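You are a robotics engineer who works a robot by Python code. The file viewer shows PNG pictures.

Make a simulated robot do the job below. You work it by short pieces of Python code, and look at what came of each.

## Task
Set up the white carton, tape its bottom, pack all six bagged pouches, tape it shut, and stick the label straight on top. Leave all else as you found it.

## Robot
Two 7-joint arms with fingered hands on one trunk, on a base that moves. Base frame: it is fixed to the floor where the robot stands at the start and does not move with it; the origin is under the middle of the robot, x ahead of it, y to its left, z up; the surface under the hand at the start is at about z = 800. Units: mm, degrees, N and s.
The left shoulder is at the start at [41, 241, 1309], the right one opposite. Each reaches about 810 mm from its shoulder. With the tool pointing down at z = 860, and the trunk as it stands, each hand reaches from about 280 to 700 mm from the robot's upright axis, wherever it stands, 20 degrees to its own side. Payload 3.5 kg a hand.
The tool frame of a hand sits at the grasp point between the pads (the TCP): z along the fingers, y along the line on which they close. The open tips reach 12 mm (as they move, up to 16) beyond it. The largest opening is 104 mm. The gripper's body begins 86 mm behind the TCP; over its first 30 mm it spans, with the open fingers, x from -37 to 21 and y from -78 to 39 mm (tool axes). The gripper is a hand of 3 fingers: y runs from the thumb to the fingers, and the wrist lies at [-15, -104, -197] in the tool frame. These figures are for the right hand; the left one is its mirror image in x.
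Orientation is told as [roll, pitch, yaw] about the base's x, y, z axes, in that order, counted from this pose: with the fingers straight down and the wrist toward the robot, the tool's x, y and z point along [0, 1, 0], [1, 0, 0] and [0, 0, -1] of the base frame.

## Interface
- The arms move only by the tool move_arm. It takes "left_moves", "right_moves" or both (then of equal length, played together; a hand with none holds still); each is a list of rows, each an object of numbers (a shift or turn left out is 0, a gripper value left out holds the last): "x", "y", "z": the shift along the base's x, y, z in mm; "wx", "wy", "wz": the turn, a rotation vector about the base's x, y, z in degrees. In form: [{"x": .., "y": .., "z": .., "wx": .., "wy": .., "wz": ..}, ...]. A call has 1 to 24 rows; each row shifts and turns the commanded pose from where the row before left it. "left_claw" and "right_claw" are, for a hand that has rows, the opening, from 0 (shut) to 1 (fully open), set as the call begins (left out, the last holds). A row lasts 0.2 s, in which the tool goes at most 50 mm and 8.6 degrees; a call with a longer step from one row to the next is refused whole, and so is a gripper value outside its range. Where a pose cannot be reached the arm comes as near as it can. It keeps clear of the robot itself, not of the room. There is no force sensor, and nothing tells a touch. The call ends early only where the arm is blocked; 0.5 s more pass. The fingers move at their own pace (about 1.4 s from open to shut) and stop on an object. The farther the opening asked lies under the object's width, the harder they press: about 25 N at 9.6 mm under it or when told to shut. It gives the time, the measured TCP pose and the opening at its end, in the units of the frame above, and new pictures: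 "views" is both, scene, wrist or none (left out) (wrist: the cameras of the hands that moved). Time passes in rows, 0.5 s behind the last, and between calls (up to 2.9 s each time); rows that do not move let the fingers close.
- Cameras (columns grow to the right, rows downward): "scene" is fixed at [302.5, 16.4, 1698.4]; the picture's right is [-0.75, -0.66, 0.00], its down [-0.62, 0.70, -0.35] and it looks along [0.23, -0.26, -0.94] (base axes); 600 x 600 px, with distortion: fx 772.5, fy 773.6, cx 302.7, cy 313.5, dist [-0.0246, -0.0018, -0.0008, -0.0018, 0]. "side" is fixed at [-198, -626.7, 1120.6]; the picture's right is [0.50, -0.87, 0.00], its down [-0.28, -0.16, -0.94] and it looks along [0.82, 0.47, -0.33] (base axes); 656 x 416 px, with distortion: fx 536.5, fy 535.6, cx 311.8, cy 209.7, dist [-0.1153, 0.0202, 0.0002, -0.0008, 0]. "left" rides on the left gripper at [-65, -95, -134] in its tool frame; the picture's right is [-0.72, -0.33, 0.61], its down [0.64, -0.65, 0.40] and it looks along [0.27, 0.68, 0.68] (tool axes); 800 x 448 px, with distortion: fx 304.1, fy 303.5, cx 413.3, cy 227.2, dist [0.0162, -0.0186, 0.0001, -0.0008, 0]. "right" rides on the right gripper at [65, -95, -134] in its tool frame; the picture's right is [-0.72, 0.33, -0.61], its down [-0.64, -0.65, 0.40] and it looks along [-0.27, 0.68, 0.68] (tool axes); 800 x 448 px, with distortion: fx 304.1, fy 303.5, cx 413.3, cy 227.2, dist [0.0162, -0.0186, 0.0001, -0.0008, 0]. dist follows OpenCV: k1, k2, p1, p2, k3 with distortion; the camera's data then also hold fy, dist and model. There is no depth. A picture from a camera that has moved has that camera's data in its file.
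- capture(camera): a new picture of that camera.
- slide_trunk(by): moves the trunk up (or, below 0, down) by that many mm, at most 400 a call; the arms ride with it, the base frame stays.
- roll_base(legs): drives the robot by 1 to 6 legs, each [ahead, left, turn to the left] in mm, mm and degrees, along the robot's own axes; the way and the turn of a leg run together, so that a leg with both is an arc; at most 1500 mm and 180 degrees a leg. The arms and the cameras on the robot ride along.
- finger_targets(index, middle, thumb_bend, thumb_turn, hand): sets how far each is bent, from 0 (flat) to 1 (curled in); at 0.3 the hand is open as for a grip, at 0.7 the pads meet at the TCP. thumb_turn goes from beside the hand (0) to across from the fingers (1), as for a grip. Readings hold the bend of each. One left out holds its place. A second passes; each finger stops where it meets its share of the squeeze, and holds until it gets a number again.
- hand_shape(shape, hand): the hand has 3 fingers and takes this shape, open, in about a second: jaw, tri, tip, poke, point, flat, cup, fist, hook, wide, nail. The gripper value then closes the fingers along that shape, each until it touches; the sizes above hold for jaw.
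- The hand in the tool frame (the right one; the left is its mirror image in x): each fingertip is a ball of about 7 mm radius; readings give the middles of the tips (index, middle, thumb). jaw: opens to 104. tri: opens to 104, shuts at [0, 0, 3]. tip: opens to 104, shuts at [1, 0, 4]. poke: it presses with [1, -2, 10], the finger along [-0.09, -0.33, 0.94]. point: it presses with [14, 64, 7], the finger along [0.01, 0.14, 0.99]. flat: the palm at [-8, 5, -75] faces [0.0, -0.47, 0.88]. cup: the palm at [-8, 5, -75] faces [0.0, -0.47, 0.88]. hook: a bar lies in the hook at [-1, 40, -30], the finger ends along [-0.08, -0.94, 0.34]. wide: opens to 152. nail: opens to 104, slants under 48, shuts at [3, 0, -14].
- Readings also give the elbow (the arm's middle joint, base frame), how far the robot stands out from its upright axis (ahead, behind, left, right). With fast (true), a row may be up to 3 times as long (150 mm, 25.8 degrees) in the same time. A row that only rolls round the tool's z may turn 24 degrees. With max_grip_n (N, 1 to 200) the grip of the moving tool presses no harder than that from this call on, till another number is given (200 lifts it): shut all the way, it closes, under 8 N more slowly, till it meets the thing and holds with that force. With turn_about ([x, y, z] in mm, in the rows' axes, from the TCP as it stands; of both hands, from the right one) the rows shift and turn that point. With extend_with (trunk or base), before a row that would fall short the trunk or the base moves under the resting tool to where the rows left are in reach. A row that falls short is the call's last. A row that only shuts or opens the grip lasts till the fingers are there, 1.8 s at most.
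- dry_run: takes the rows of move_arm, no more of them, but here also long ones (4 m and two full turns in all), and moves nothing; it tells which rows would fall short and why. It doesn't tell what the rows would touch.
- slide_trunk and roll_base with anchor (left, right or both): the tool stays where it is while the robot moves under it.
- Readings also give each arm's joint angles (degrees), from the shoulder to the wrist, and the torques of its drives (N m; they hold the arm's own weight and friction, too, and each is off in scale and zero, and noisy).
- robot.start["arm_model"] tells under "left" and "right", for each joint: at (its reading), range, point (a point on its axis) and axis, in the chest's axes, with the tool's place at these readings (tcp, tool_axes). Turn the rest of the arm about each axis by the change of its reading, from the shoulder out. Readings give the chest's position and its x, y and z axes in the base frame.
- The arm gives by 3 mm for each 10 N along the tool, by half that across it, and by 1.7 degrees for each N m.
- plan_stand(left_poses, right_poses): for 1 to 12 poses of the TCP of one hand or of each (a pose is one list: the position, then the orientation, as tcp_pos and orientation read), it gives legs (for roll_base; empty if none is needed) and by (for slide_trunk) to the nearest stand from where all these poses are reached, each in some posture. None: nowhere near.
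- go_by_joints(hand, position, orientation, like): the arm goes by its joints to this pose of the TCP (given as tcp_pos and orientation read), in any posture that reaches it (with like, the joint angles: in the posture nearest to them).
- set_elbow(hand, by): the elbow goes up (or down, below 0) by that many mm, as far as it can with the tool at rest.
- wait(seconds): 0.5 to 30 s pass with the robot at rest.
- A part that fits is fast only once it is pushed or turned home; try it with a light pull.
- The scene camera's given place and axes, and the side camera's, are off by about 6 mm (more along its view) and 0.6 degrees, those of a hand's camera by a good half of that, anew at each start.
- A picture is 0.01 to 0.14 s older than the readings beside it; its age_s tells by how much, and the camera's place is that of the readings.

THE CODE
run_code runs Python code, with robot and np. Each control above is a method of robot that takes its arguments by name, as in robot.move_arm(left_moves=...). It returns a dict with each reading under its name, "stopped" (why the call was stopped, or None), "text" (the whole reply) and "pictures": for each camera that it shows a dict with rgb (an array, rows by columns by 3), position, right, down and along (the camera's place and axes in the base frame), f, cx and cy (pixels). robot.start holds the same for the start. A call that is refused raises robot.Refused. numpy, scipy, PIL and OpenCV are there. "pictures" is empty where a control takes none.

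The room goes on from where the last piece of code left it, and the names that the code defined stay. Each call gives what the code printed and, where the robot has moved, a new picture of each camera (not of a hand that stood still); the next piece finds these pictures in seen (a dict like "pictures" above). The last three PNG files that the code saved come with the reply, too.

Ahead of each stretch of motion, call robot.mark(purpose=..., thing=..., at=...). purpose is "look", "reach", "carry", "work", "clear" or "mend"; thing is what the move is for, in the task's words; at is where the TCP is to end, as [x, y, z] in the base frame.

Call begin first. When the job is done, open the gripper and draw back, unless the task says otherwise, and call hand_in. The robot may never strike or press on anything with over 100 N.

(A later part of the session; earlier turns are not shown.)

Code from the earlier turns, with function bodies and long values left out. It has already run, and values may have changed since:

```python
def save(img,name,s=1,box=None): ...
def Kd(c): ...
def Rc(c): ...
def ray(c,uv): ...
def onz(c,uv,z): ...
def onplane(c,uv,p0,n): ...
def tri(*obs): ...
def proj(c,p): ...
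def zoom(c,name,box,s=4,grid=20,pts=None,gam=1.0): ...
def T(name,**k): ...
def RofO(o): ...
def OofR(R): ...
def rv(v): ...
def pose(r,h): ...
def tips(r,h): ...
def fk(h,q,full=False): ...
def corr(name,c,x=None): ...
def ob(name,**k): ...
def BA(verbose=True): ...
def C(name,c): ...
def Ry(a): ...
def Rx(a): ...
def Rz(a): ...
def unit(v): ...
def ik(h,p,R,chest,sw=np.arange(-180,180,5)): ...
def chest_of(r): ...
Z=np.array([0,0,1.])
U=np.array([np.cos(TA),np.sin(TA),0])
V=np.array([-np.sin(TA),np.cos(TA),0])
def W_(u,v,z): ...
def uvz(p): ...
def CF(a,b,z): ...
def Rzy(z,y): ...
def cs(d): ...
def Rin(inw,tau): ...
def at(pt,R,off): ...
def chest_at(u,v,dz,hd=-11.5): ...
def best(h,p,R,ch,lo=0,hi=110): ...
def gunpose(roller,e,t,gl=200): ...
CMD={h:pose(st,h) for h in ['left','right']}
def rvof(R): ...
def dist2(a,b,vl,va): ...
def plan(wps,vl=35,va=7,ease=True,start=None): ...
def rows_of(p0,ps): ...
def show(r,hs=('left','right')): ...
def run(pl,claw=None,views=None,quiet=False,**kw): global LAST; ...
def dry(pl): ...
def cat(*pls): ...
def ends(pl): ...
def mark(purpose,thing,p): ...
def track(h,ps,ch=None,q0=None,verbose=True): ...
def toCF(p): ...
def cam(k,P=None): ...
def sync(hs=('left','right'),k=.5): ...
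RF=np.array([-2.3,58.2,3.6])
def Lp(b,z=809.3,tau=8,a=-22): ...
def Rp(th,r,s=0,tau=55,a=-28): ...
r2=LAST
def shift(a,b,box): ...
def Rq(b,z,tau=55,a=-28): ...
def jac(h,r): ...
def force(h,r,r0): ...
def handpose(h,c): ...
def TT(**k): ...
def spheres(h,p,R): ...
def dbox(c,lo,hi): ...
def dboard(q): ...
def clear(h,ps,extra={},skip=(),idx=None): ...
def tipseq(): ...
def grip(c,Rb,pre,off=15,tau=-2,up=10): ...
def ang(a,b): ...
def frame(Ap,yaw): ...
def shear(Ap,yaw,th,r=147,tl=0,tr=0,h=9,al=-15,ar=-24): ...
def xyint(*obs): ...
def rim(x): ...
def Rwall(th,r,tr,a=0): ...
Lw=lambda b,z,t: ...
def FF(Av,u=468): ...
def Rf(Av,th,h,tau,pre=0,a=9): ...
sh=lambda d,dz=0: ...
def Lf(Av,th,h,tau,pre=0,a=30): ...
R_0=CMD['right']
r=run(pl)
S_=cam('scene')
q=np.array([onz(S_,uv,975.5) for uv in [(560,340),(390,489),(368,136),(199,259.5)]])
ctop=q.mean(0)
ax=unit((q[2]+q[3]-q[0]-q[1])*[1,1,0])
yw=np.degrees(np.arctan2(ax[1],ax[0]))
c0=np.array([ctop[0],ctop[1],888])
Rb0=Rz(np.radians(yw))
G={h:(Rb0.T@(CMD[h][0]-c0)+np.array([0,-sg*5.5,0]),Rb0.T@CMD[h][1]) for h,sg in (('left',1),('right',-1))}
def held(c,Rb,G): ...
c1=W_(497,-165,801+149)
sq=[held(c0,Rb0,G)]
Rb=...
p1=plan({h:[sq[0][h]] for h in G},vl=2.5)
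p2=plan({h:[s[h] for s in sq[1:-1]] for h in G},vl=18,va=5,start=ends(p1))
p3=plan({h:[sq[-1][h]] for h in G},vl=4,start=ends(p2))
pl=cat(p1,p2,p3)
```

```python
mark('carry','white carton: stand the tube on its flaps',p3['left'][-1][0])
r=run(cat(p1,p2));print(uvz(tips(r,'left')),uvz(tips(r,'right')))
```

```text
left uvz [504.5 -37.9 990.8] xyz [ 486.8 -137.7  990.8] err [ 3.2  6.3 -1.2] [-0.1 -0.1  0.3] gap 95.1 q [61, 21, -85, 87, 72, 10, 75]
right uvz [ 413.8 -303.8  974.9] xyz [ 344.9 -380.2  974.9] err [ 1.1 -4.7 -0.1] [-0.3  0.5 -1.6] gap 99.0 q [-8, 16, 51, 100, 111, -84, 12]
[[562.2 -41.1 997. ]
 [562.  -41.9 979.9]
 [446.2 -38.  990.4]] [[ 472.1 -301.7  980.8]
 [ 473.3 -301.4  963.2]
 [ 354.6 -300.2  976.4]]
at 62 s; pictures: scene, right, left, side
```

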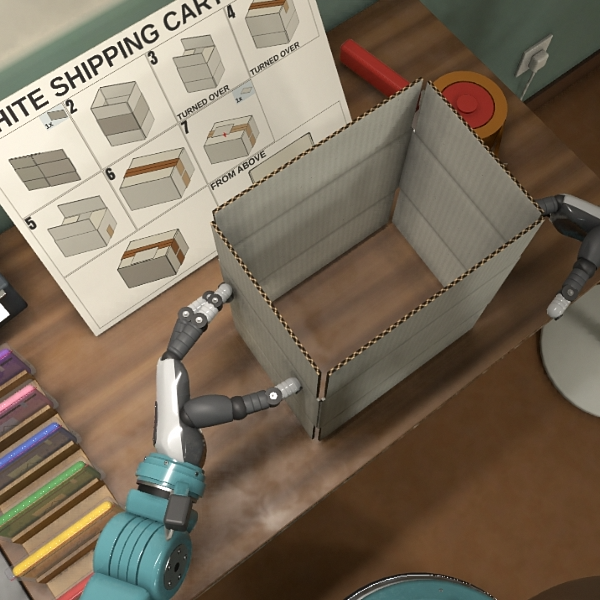

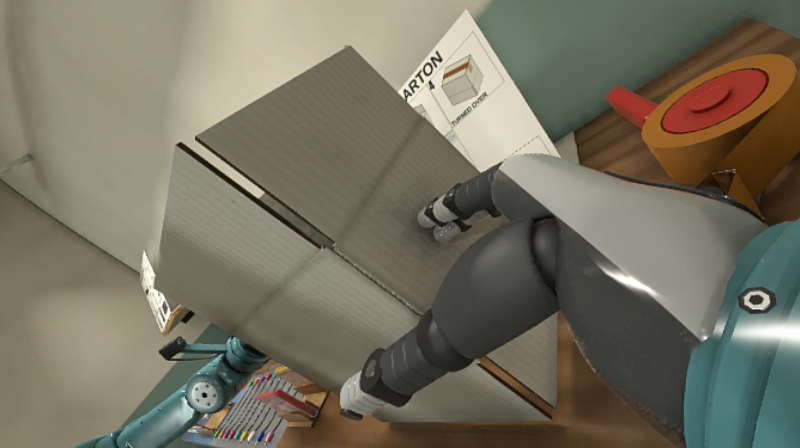

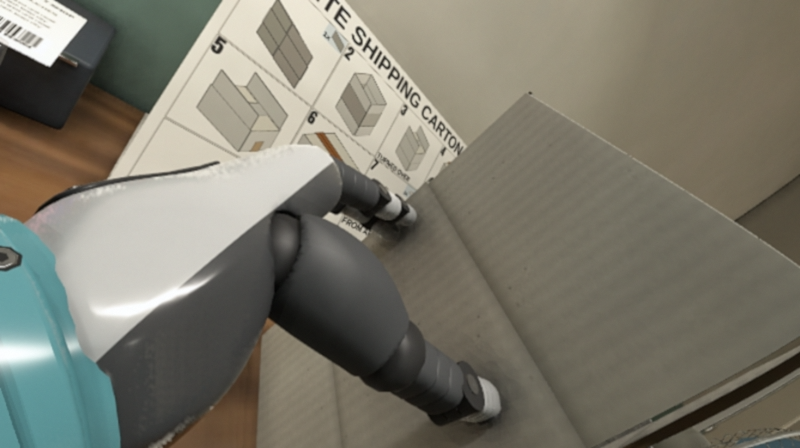

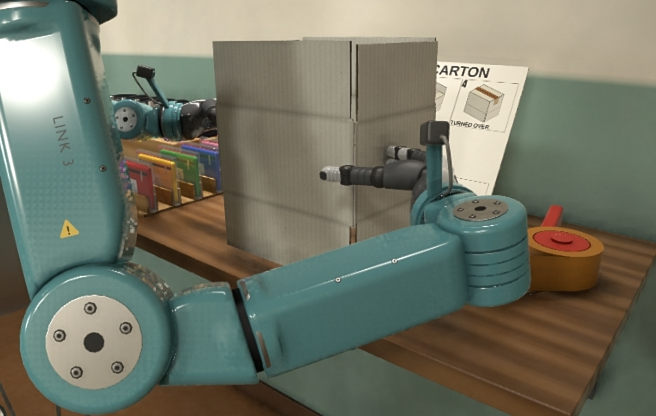

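```python
P11=dict(seen)
q=[TT(scene=(327.5,371.5),side=(213,41.5)),TT(scene=(542,213),side=(351,41),right=(178,143)),TT(scene=(425,80),side=(437,41),right=(349,46)),TT(scene=(213,221),left=(530,95)),TT(scene=(321,439),side=(228,244))]
zoom(cam('side'),'a.png',(190,20,460,270),4.5,grid=20,gam=.85,pts=np.array(q))
zoom(cam('scene'),'b.png',(180,60,580,460),3,grid=20,pts=np.array(q))
```

```text
[ 396.1 -130.4 1106.3] cf [ -71.1  -91.1 1106.3] uvz [ 414.1  -48.8 1106.3] [0.4 0.4]
[ 349.2 -360.6 1109.3] cf [-100.2 -324.2 1109.3] uvz [ 414.1 -283.7 1109.3] [1.5 0.8 1.2]
[ 513.4 -405.5 1106.6] cf [  66.9 -356.4 1106.6] uvz [ 583.9 -295.  1106.6] [1.1 0.8 0.7]
[ 558.2 -167.4 1104.7] cf [  93.3 -115.6 1104.7] uvz [ 580.4  -52.7 1104.7] [0.7 0.7]
[ 395.7 -136.8  809.1] cf [-71.  -97.5 809.1] uvz [415.  -55.2 809.1] [0.2 0.2]
at 62 s; pictures: a.png, b.png
```

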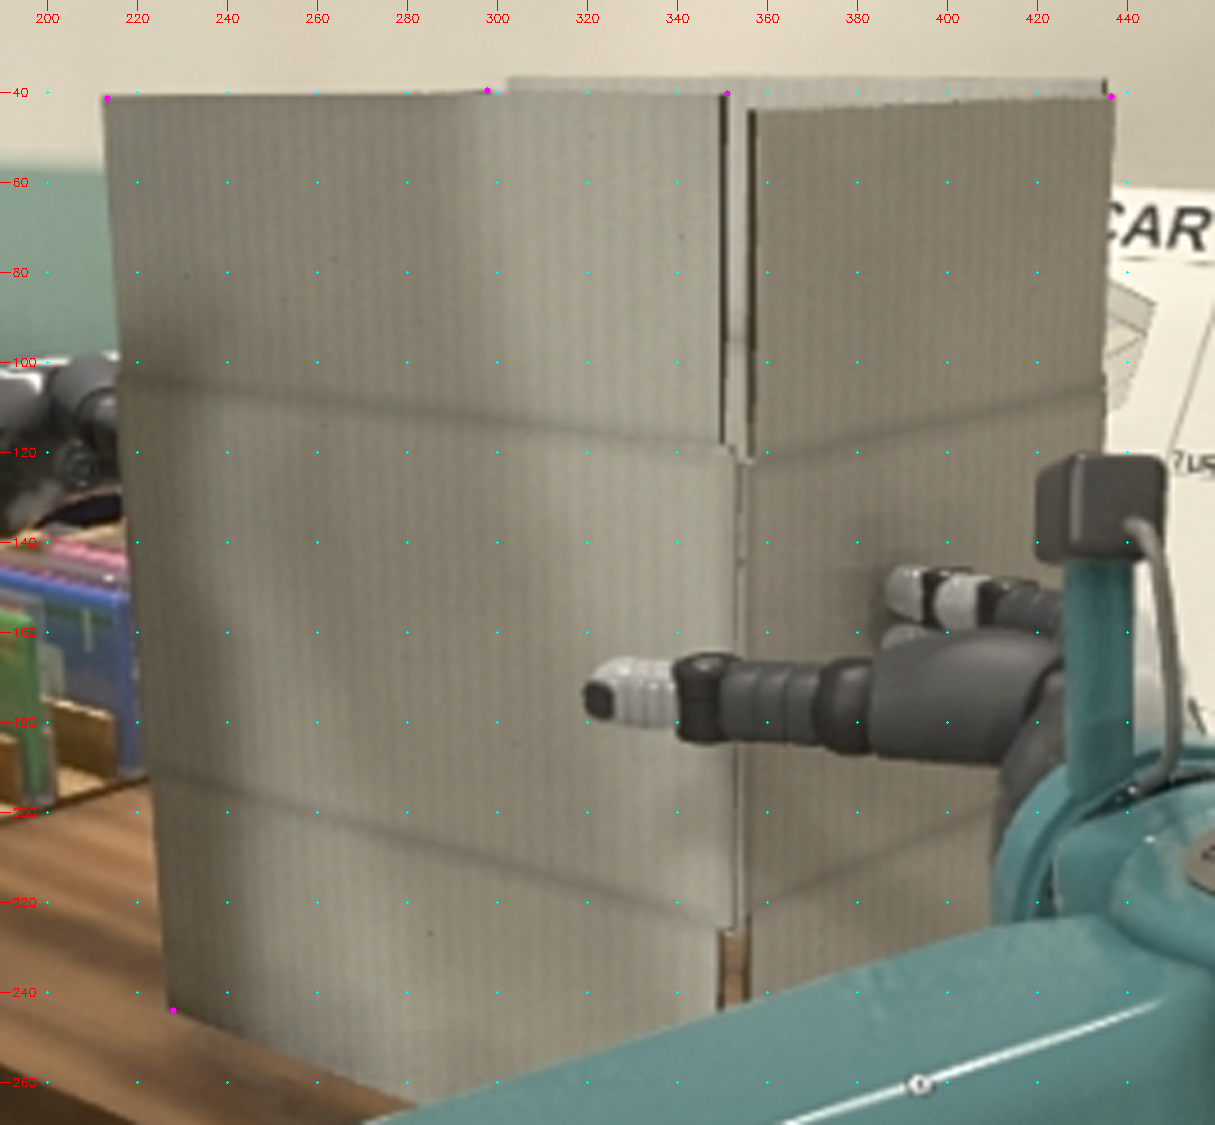

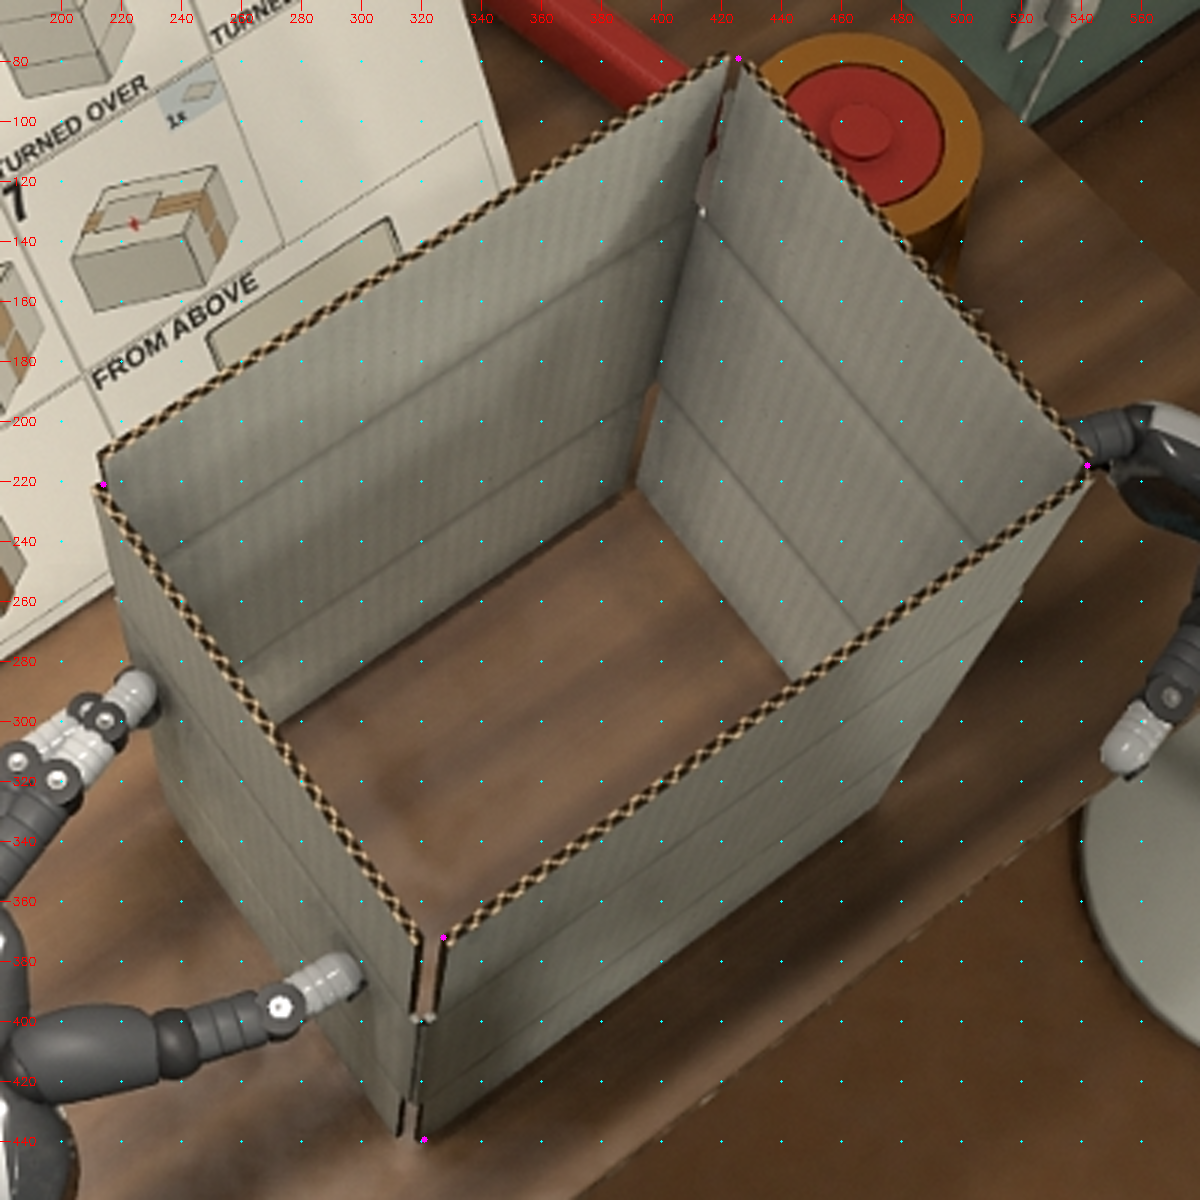

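```python
RL0=CMD['left'][1];RR0=CMD['right'][1]
LF=np.array([2.5,58.5,3.6])
fl=CMD['left'][0]+RL0@LF;fr_=CMD['right'][0]+RR0@RF
print(uvz(fl),uvz(fr_))
def para(al,be,cen=(499,-172),ex=0,gap=0,lift=0):
    ca_,sa=cs(al);cb_,sb=cs(be);eW=-U*ca_+V*sa;eL=U*sb-V*cb_;nL=U*sa+V*ca_
    A=W_(cen[0],cen[1],0)-eW*86-eL*121.5
    return {'left':at(A+eW*24+nL*(8.5+gap)+Z*(fl[2]-9.5),rv([0,0,-al-ex])@RL0,LF),'right':at(A+eL*243+eW*113-nL*(8.5+gap)+Z*(fr_[2]-9.5),RR0,RF)}
s0=para(0,0);print([uvz(s0[h][0]-CMD[h][0]) for h in s0])
p1=plan({h:[(CMD[h][0]-Z*9.5,CMD[h][1])] for h in CMD},vl=4)
sq=[para(0,0,ex=1),para(6,6,ex=4),para(13,13,ex=5),para(20,20,ex=5),para(26,26,ex=5)]
p2=plan({h:[s[h] for s in sq] for h in CMD},vl=7,va=3,start=ends(p1))
pl=cat(p1,p2);print(len(pl['left']))
for h in pl: clear(h,pl[h]);track(h,pl[h])
dry(pl)
```

```text
[561.  -49.3 989.5] [ 470.  -295.8  972.7]
[array([ 0. ,  7.3, -9.5]), array([ 2. , -6.2, -9.5])]
16
left clear {'rack': (17, 3, 16)}
left [(75, 42, 3), (75, 42, 1), (75, 42, 1), (80, 43, 4), (85, 43, 5), (90, 43, 10), (95, 42, 6), (100, 38, 5), (105, 34, 4), (110, 29, 4), (115, 25, 4), (115, 25, 5), (115, 25, 4), (115, 26, 4), (115, 26, 3), (115, 26, 1)] [  84.    8. -121.   64.   38.   49.  131.]
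right clear {'fan': (45, 4, 16)}
right [(20, 29, 1), (20, 29, 0), (20, 29, 0), (20, 28, 0), (20, 28, 0), (20, 28, 0), (20, 29, 0), (20, 30, 0), (20, 30, 0), (20, 31, 0), (20, 32, 0), (20, 33, 1), (20, 34, 1), (20, 35, 1), (20, 35, 1), (20, 36, 0)] [ -2.  21.  41.  93. 110. -79.   9.]
every row is in reach
left fingertips at the last pose, as now bent (base frame): [[479.0, -181.0, 988.0], [480.0, -183.0, 972.0], [397.0, -100.0, 982.0]]
right fingertips at the last pose, as now bent (base frame): [[460.0, -376.0, 972.0], [462.0, -375.0, 955.0], [343.0, -353.0, 967.0]]
at 64 s; pictures: scene, side
```

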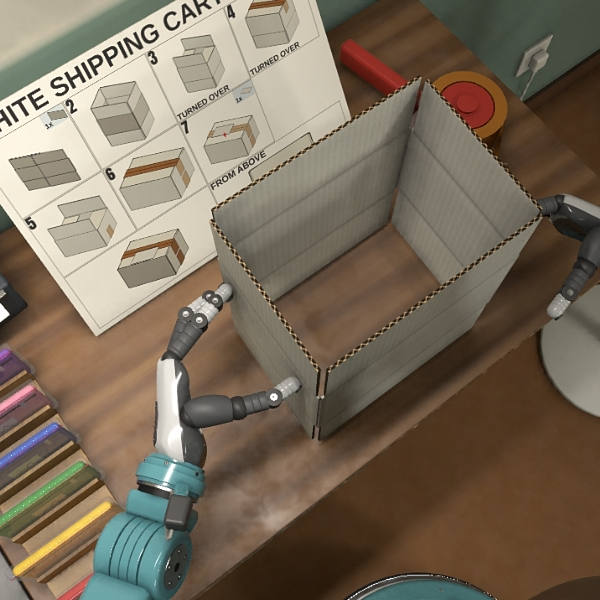

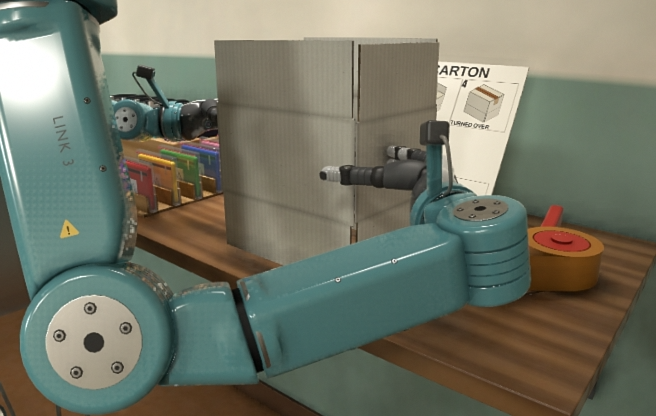

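```python
mark('work','white carton: set it down and set its corner creases',pl['left'][-1][0])
r=run(pl);print(uvz(tips(r,'left')),uvz(tips(r,'right')))
```

```text
left uvz [457.9 -46.8 981.8] xyz [ 439.4 -137.2  981.8] err [ 0.7  1.3 -0.7] [ 0.  -0.2  0.5] gap 97.4 q [84, 9, -120, 64, 38, 49, 131]
right uvz [ 465.7 -284.9  968.3] xyz [ 399.6 -372.   968.3] err [-1.2 -4.1  2.8] [-0.   0.2 -0.7] gap 99.2 q [0, 18, 44, 93, 107, -81, 11]
[[505.9 -79.2 988. ]
 [503.1 -80.3 970.9]
 [407.9 -16.7 981.9]] [[ 524.  -281.9  974.4]
 [ 528.4 -281.4  955.9]
 [ 405.3 -282.1  968.4]]
at 68 s; pictures: scene, right, left, side
```

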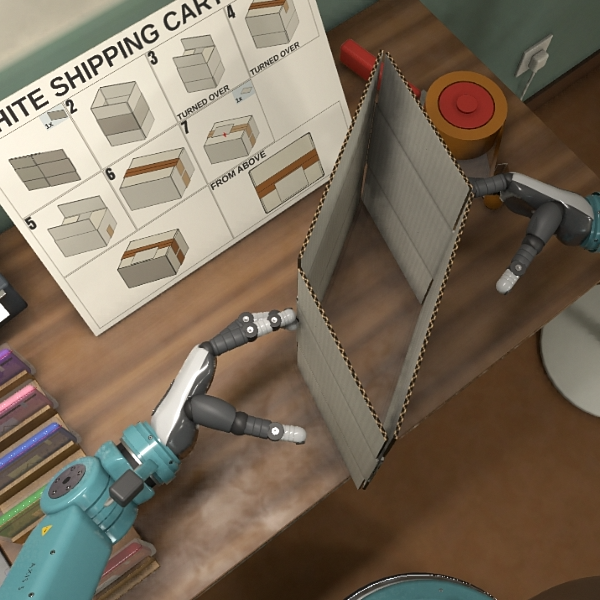

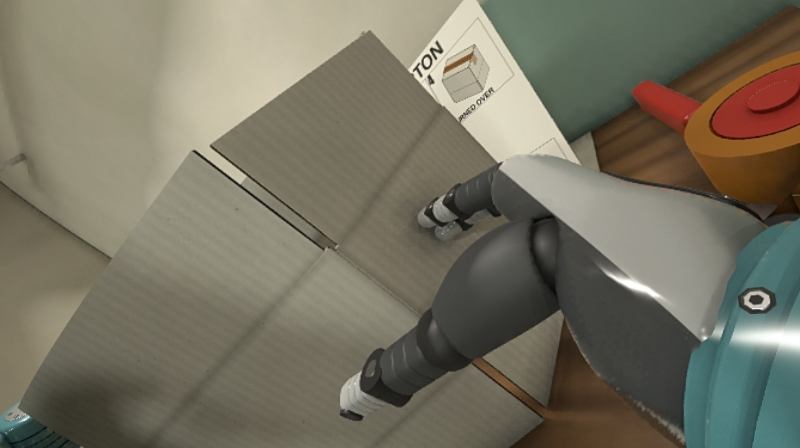

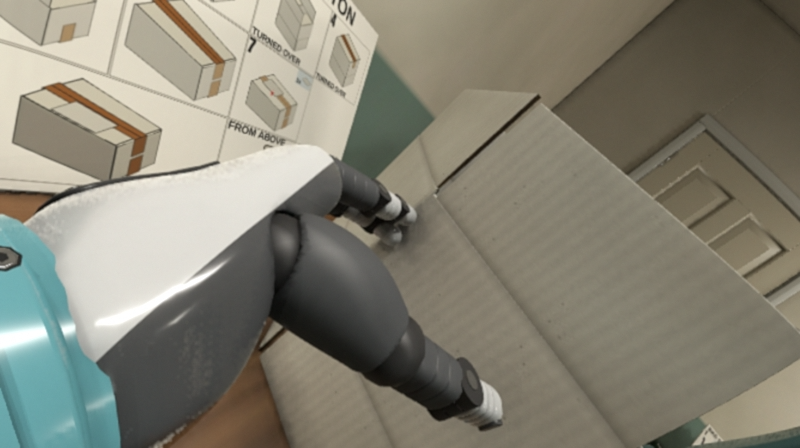

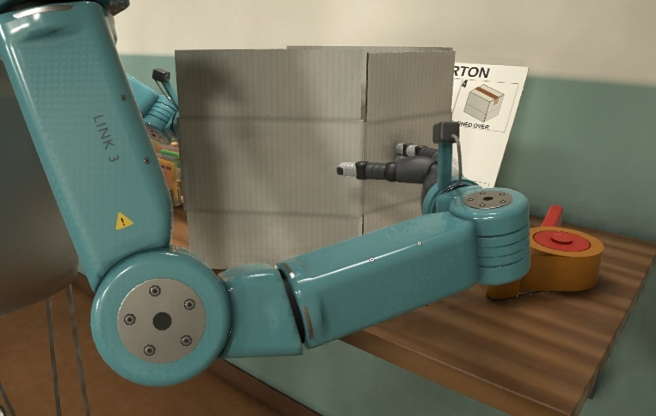

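```python
def quad(uvs,z=1097):
    q=np.array([onz(cam('scene'),uv,z) for uv in uvs]);A,B,C_,D_=q
    print(uvz(q),'thA %.1f thC %.1f'%(ang(B-A,D_-A),ang(B-C_,D_-C_)),'len',[round(np.linalg.norm(q[i]-q[(i+1)%4])) for i in range(4)]);return q
quad([(300,263),(384,50),(472,190),(388,439)])
print(force('right',r,r2),r['right_joint torques'])
```

```text
[[ 507.1  -90.9 1097. ]
 [ 638.2 -290.3 1097. ]
 [ 472.4 -257.3 1097. ]
 [ 343.7  -55.7 1097. ]] thA 135.5 thC 133.8 len [239, 169, 239, 167]
[-15.7   4.   -0.3] [3.64, 4.94, -1.12, 5.91, 1.13, -1.28, 0.01]
at 68 s; pictures: none, as the robot has not moved
```

```python
sq=[para(29,29,ex=2),para(29,29,ex=2)]
p1=plan({h:[sq[0][h]] for h in CMD},vl=4,va=3)
sq=[para(20,20,ex=2),para(10,10,ex=3),para(2,2,ex=4),para(0,0,ex=4,gap=8)]
p2=plan({h:[s[h] for s in sq] for h in CMD},vl=8,va=3.5,start=ends(p1))
pl=cat(p1,p2);print(len(pl['left']))
mark('work','white carton: let it come back to square',pl['left'][-1][0])
r=run(pl);print(uvz(tips(r,'left')),uvz(tips(r,'right')))
```

```text
13
left uvz [504.7 -25.1 980.9] xyz [ 489.6 -125.2  980.9] err [ 1.7 -0.1 -1.6] [-0.5  0.1  0.1] gap 98.0 q [67, 21, -94, 82, 52, 18, 101]
right uvz [ 413.1 -311.7  966.1] xyz [ 342.7 -387.8  966.1] err [-0.3  2.   0.6] [ 0.2 -0.1  0.2] gap 103.3 q [-7, 18, 50, 95, 113, -87, 9]
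[[562.1 -32.5 987. ]
 [563.  -34.  970. ]
 [446.5 -20.5 981.1]] [[ 471.3 -307.8  972.5]
 [ 473.5 -307.3  955.1]
 [ 352.6 -309.9  965.9]]
at 72 s; pictures: scene, right, left, side
```

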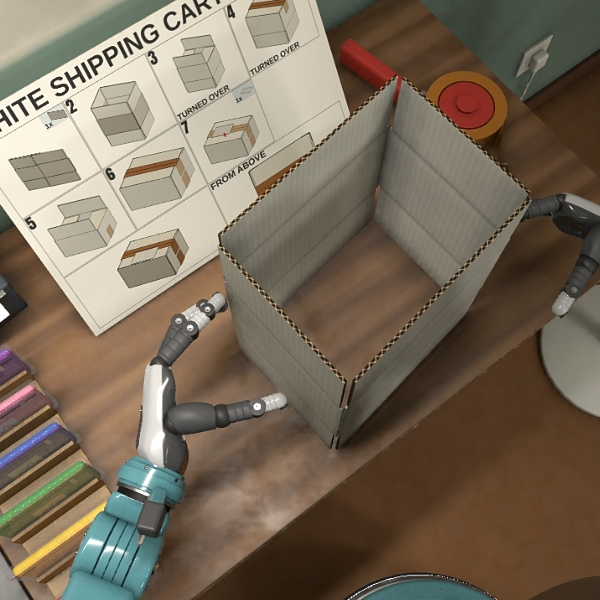

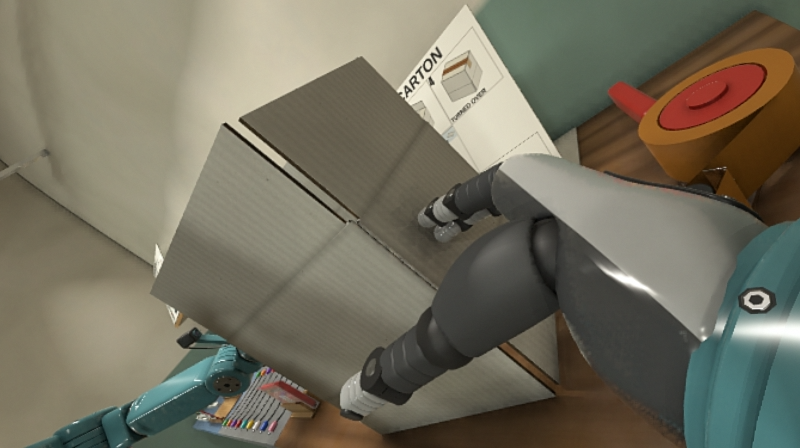

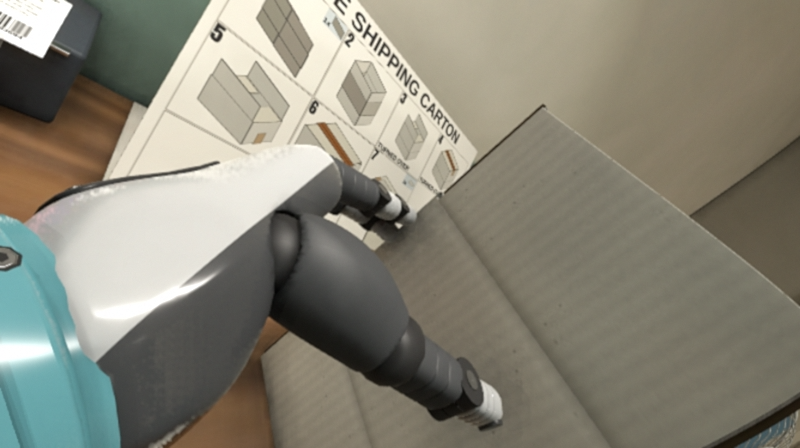

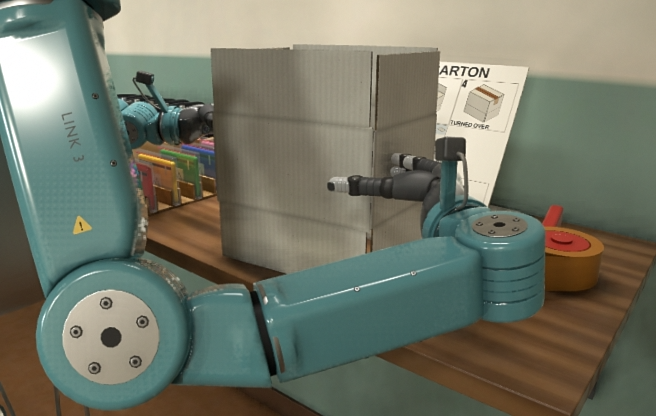

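```python
P12=dict(seen)
q=quad([(219,245),(398,73),(533,194),(349,384)])
zoom(cam('scene'),'b.png',(190,50,570,470),3,grid=20,pts=q)
TT(scene=(353,381),side=(211.5,48));TT(scene=(531,196),side=(371,52),right=(222,124))
```

```text
[[ 562.4  -44.9 1097. ]
 [ 609.5 -284.2 1097. ]
 [ 436.7 -298.8 1097. ]
 [ 397.6  -58.6 1097. ]] thA 96.4 thC 94.4 len [244, 173, 243, 165]
[ 377.5 -141.1 1098. ] cf [ -88.8 -103.2 1098. ] uvz [ 398.1  -63.  1098. ] [0.8 0.8]
[ 367.4 -376.  1097.9] cf [ -80.9 -338.2 1097.9] uvz [ 435.  -295.2 1097.9] [1.1 1.4 1.7]
at 72 s; pictures: b.png
```

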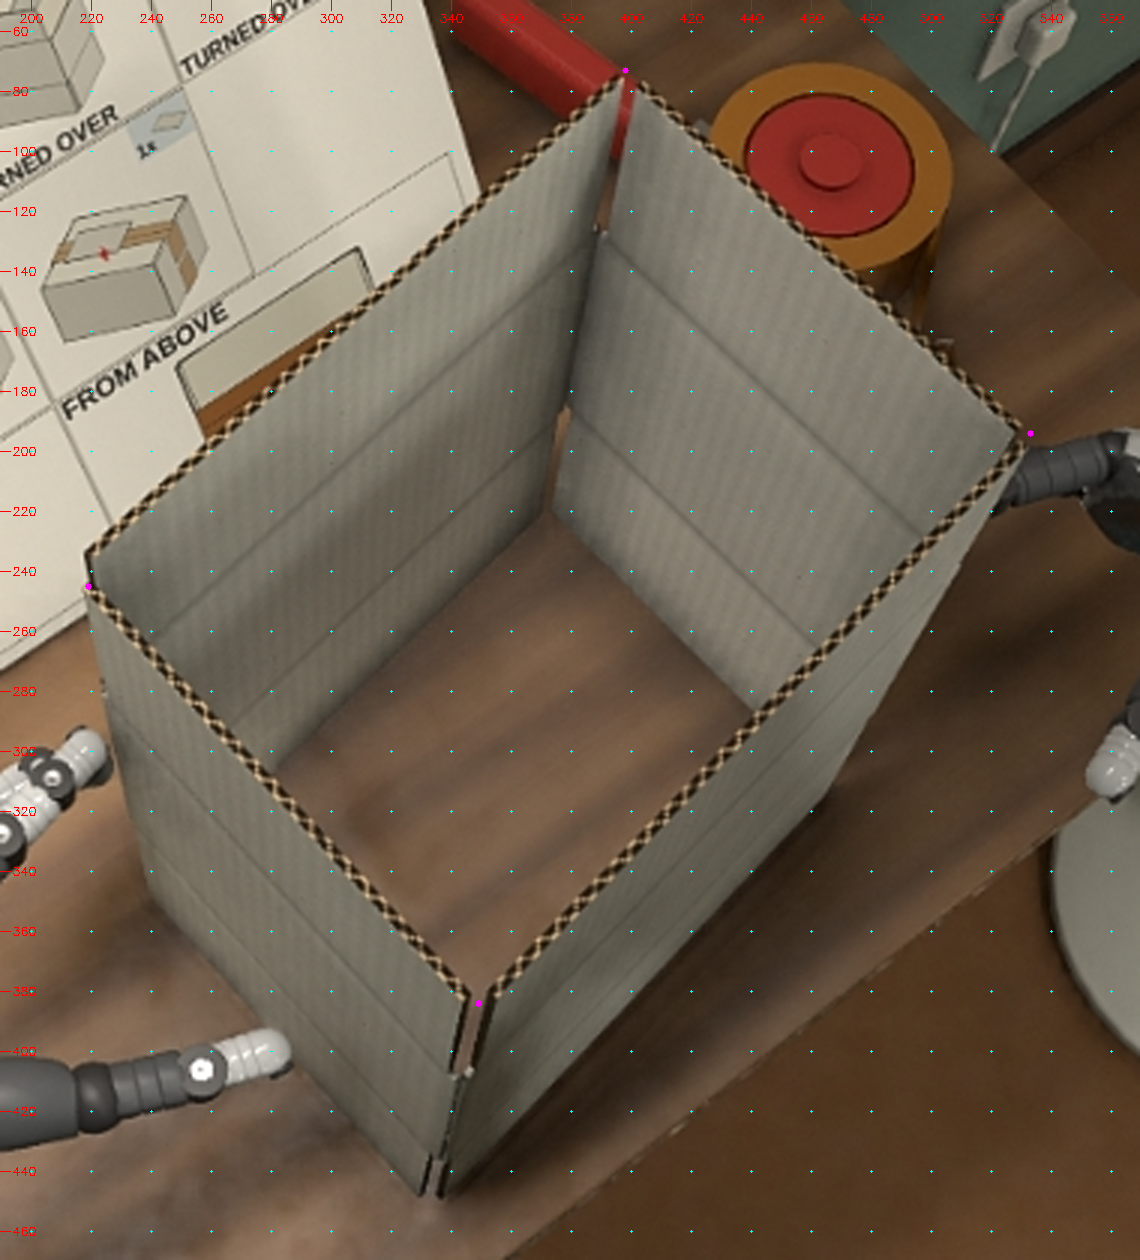

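```python
def boxclear(h,ps,cen,yaw,boxes,idx=None,tag='box'):
    Rb=Rz(np.radians(yaw));best={}
    for i,(p,R) in enumerate(ps):
        c,rad=spheres(h,p,R);q=(c-np.array([cen[0],cen[1],0]))@Rb
        for k,b in boxes.items():
            d=dbox(q,*b)-rad
            if idx is not None: d=np.where(np.isin(np.arange(len(d)),idx),d,1e4)
            if k not in best or d.min()<best[k][0]: best[k]=(round(float(d.min())),i,int(d.argmin()))
    print(h,tag,best)
BODY=list(range(9,19))
def Rside(inw,psi,fw,tilt=0):
    c,s=cs(psi);z=inw*c-Z*s;R=Rzy(z,fw);return rv(R[:,0]*tilt)@R
def minor(hinge,inw,fw,ph,psi,r=56,off=9,tilt=0,du=25):
    c,s=cs(ph);d=inw*s+Z*c;m=-inw*c+Z*s
    return at(hinge+fw*du+d*r+m*off,Rside(inw,psi,fw,tilt),(0,0,3.5))
cw,sw_=cs(4.7);fw=U*cw+V*sw_;lf=-U*sw_+V*cw
HG={'left':(W_(481,-51.5,1009.5),-lf),'right':(W_(523,-290,1009.5),lf)}
sq={}
for h in HG:
    hg,inw=HG[h]
    sq[h]=[(CMD[h][0]-inw*8+Z*25,CMD[h][1]),minor(hg,inw,fw,0,12,off=20)]+[minor(hg,inw,fw,ph,psi) for ph,psi in [(0,15),(30,27),(60,40),(90,53),(115,64),(136,72)]]
p1=plan({h:sq[h][:2] for h in sq},vl=17,va=5);p2=plan({h:sq[h][2:] for h in sq},vl=13,va=5,start=ends(p1))
pl=cat(p1,p2);print(len(p1['left']),len(p2['left']))
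cen=W_(503,-172,0)
MAJ={'near':((-87,-120,800),(-84,120,1098)),'far':((84,-120,800),(87,120,1098)),'walls':((-86,-122,800),(86,122,1010))}
for h in pl: boxclear(h,pl[h],cen,-2.5,MAJ,BODY);clear(h,pl[h]);track(h,pl[h])
dry(pl)
```

```text
12 14
left box {'near': (4, 25, 17), 'far': (20, 20, 9), 'walls': (-17, 25, 12)}
left clear {'rack': (26, 0, 16)}
left [(85, 45, 2), (85, 47, 2), (80, 47, 5), (75, 48, 12), (70, 48, 24), (65, 45, 6), (60, 43, 5), (55, 42, 5), (55, 40, 5), (55, 39, 4), (55, 38, 3), (55, 38, 1), (55, 38, 2), (55, 38, 5), (55, 36, 5), (55, 34, 5), (55, 31, 5), (55, 28, 4), (55, 25, 4), (55, 22, 3), (55, 19, 3), (55, 17, 3), (55, 15, 3), (55, 13, 2), (55, 11, 2), (55, 10, 1)] [ 68. -12. -67.  82.  24. -85.  76.]
right box {'near': (6, 25, 15), 'far': (15, 25, 9), 'walls': (-17, 25, 12)}
right clear {'fan': (19, 5, 16)}
right [(20, 27, 1), (20, 27, 2), (20, 27, 1), (20, 27, 1), (20, 27, 2), (20, 28, 2), (20, 28, 2), (20, 29, 2), (20, 30, 3), (20, 30, 4), (20, 31, 5), (20, 31, 2), (20, 32, 2), (20, 32, 4), (20, 31, 4), (20, 30, 4), (20, 29, 4), (20, 28, 4), (20, 26, 4), (20, 25, 4), (25, 27, 3), (25, 25, 4), (30, 27, 3), (30, 26, 4), (30, 24, 4), (30, 23, 2)] [ 22.  39.  11. 117.  50. -91.  25.]
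every row is in reach
left fingertips at the last pose, as now bent (base frame): [[538.0, -207.0, 977.0], [541.0, -191.0, 971.0], [423.0, -186.0, 977.0]]
right fingertips at the last pose, as now bent (base frame): [[545.0, -347.0, 978.0], [544.0, -363.0, 973.0], [426.0, -339.0, 977.0]]
at 72 s; pictures: scene, side
```

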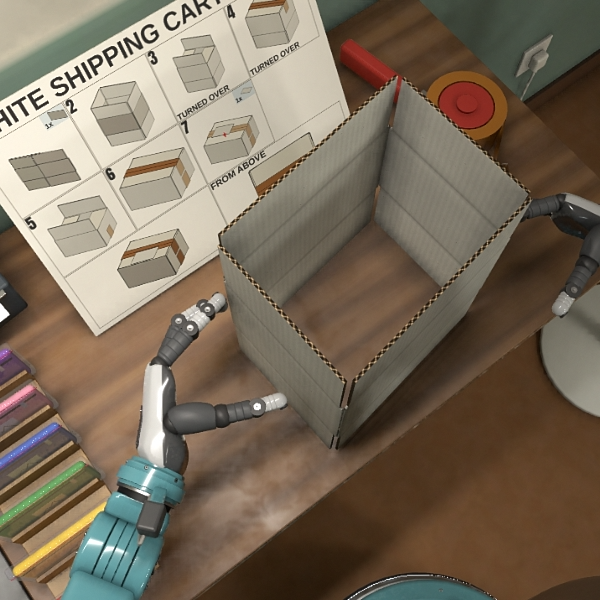

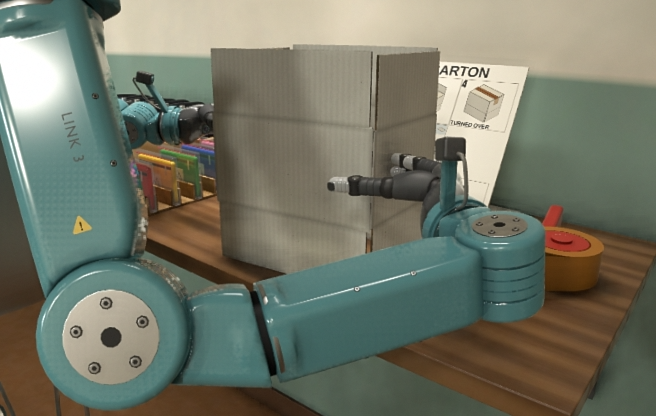

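```python
for h in HG:
    hg,inw=HG[h]
    sq[h]=[(CMD[h][0]-inw*6+Z*25,CMD[h][1]),minor(hg,inw,fw,0,14,off=18)]+[minor(hg,inw,fw,ph,psi,tilt=t) for ph,psi,t in [(0,16,0),(30,28,1),(60,41,3),(85,51,5)]]
p1=plan({h:sq[h][:2] for h in sq},vl=19,va=5);p2=plan({h:sq[h][2:] for h in sq},vl=13,va=5,start=ends(p1))
pl=cat(p1,p2)
mark('work','white carton: fold in the short bottom flaps',pl['left'][-1][0])
r=run(pl,claw={'left':0.06,'right':0.06});print(uvz(tips(r,'left')),uvz(tips(r,'right')))
```

```text
left uvz [ 511.9 -100.6 1027.6] xyz [ 481.6 -200.6 1027.6] err [1.6 1.2 1.5] [-0.1 -0.4 -0.1] gap 8.1 q [75, 0, -71, 89, 42, -65, 88]
right uvz [ 542.6 -234.  1029. ] xyz [ 485.  -337.5 1029. ] err [-1.1  1.5  2.9] [ 0.1 -0.2  0.2] gap 6.2 q [22, 53, 9, 106, 80, -78, 32]
[[ 521.6 -107.9 1027.7]
 [ 521.9  -94.8 1016.8]
 [ 500.6 -102.4 1025.8]] [[ 552.  -225.1 1029.7]
 [ 552.5 -238.5 1018. ]
 [ 530.4 -233.4 1027.3]]
at 76 s; pictures: scene, right, left, side
```

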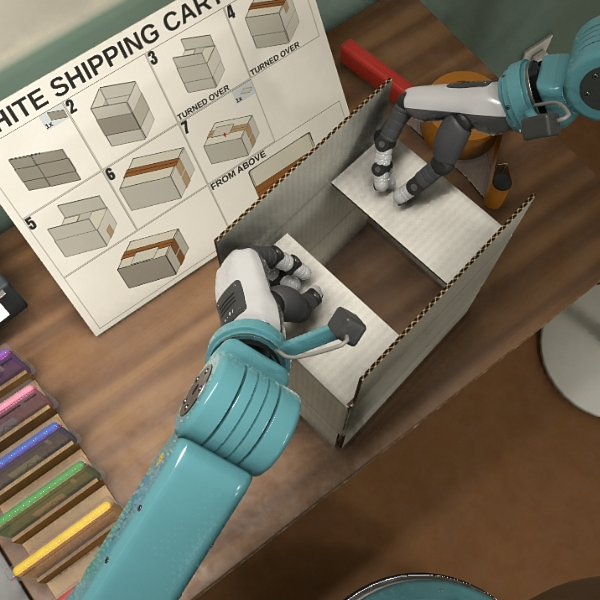

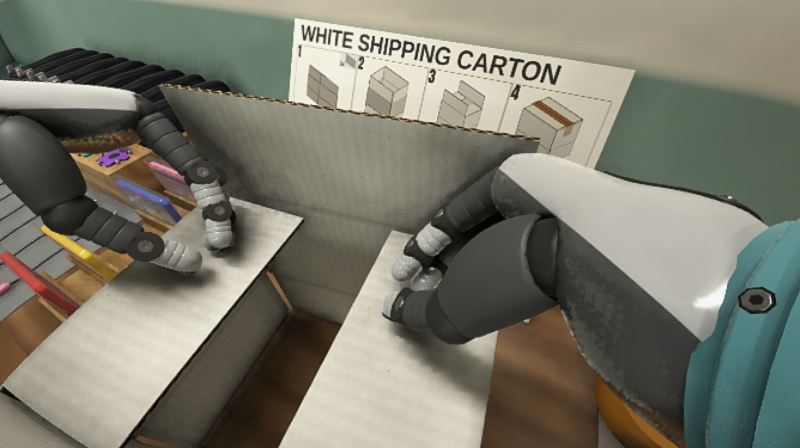

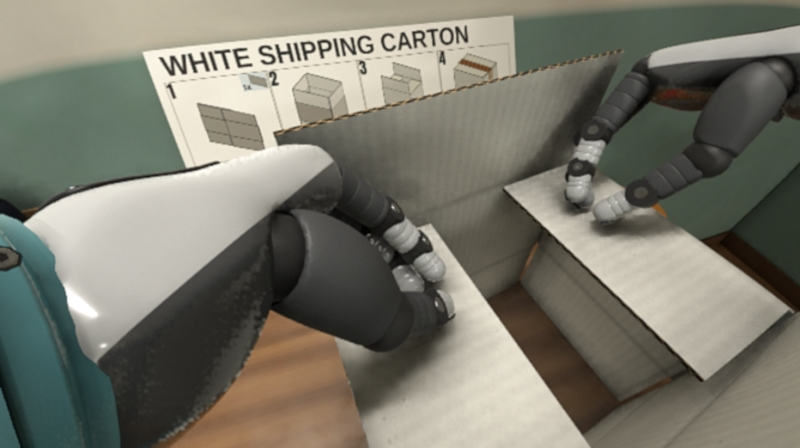

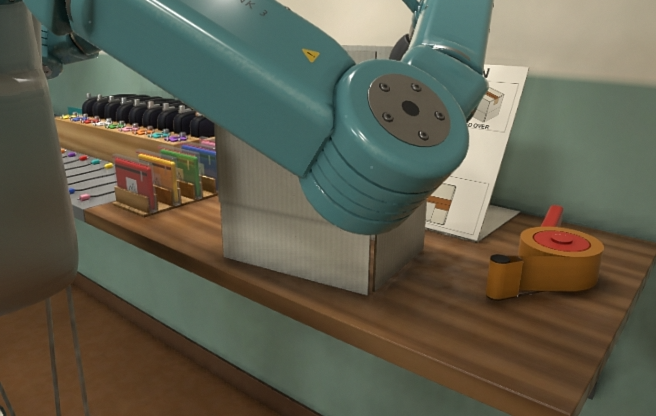

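```python
for h in HG:
    hg,inw=HG[h]
    sq[h]=[minor(hg,inw,fw,ph,psi,tilt=t,r=58,off=11) for ph,psi,t in [(110,62,6),(136,73,7)]]
p1=plan({h:sq[h] for h in sq},vl=11,va=5)
up={h:[minor(HG[h][0],HG[h][1],fw,105,73,tilt=7,r=52,off=11),at(HG[h][0]+fw*25+HG[h][1]*48+Z*62,sq[h][-1][1],(0,0,3.5))] for h in sq}
p2=plan(up,vl=22,start=ends(p1))
pl=cat(p1,{h:[p1[h][-1]] for h in p1},p2)
for h in pl: boxclear(h,pl[h],cen,-2.5,MAJ,BODY)
mark('work','white carton: set the short bottom flaps',p1['left'][-1][0])
r=run(pl);print(uvz(tips(r,'left')),uvz(tips(r,'right')))
```

```text
left box {'near': (20, 6, 17), 'far': (11, 8, 9), 'walls': (-10, 6, 12)}
right box {'near': (25, 6, 15), 'far': (3, 5, 9), 'walls': (-10, 6, 12)}
left uvz [ 510.1  -95.6 1074.3] xyz [ 480.8 -195.4 1074.3] err [ 0.   0.6 -0.5] [-0.4 -0.1 -0.1] gap 8.0 q [104, -9, -86, 75, 69, -72, 85]
right uvz [ 544.7 -242.2 1074.1] xyz [ 485.5 -345.9 1074.1] err [ 0.  -1.1 -0.7] [ 0.1 -0.1  0.3] gap 6.8 q [46, 57, -9, 110, 70, -96, 38]
[[ 519.6 -102.5 1071.1]
 [ 519.6  -86.3 1065.7]
 [ 498.7  -96.6 1072.7]] [[ 554.  -233.5 1071.4]
 [ 555.9 -250.4 1066.7]
 [ 532.6 -242.4 1072.3]]
at 79 s; pictures: scene, right, left, side
```

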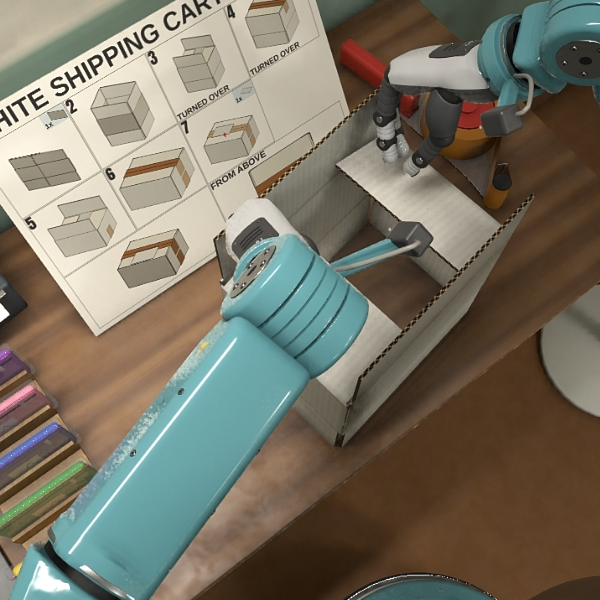

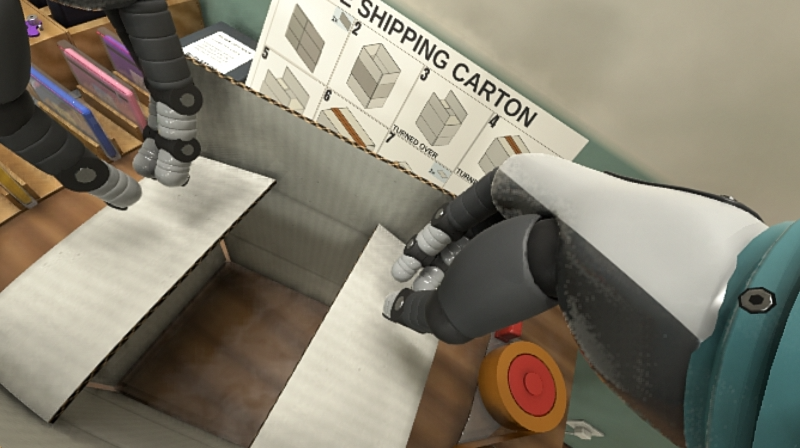

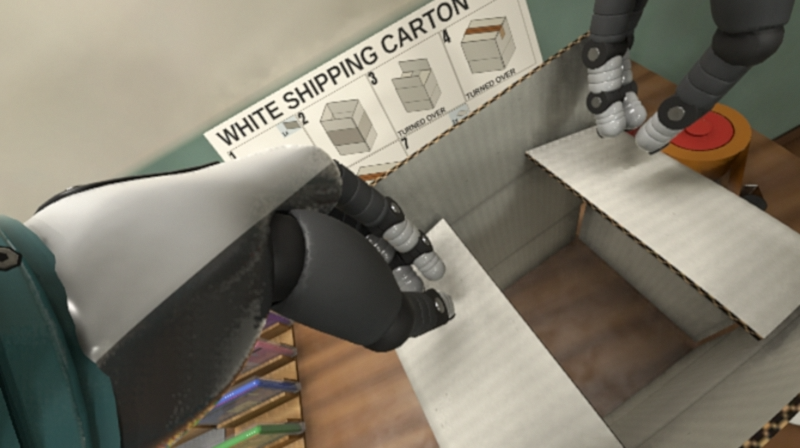

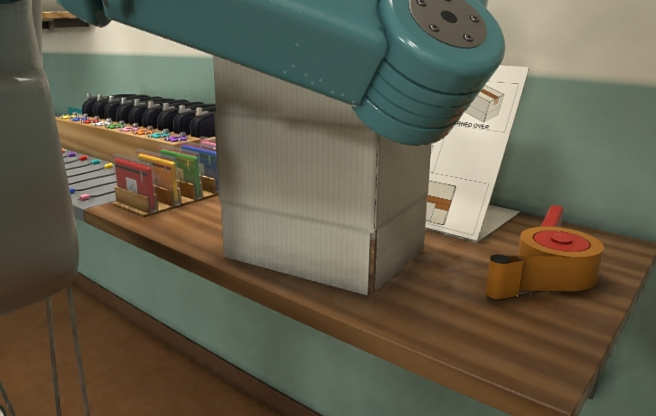

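```python
P13=dict(seen)
TT(scene=(336,163),right=(380,224),left=(526,152));TT(right=(276,180),left=(441,218))
TT(scene=(342,446),side=(223,257));print(uvz(onz(cam('side'),(369,294),801)),uvz(onz(cam('side'),(423,254),804)))
print(uvz(onz(cam('scene'),(534,194),1097)),uvz(onz(cam('scene'),(360,379),1097)),uvz(onz(cam('scene'),(217,240),1097)),uvz(onz(cam('scene'),(391,80),1097)))
zoom(cam('left'),'a.png',(380,0,800,448),3,grid=20)
zoom(cam('right'),'b.png',(0,30,480,448),3,grid=20)
```

```text
[ 543.4 -317.2 1034.1] cf [  90.  -266.1 1034.1] uvz [ 595.7 -202.5 1034.1] [0.5 0.3 0.2]
[ 542.7 -232.8 1030.5] cf [  82.9 -181.9 1030.5] uvz [ 578.2 -119.9 1030.5] [0.7 0.7]
[ 371.7 -147.5  799.5] cf [ -94.1 -110.   799.5] uvz [393.6 -70.4 799.5] [1.8 1.8]
[ 434.6 -303.1  801. ] [ 583.5 -294.7  804. ]
[ 436.1 -299.6 1097. ] [ 395.5  -68.3 1097. ] [ 567.4  -46.2 1097. ] [ 607.2 -273.7 1097. ]
at 79 s; pictures: a.png, b.png
```

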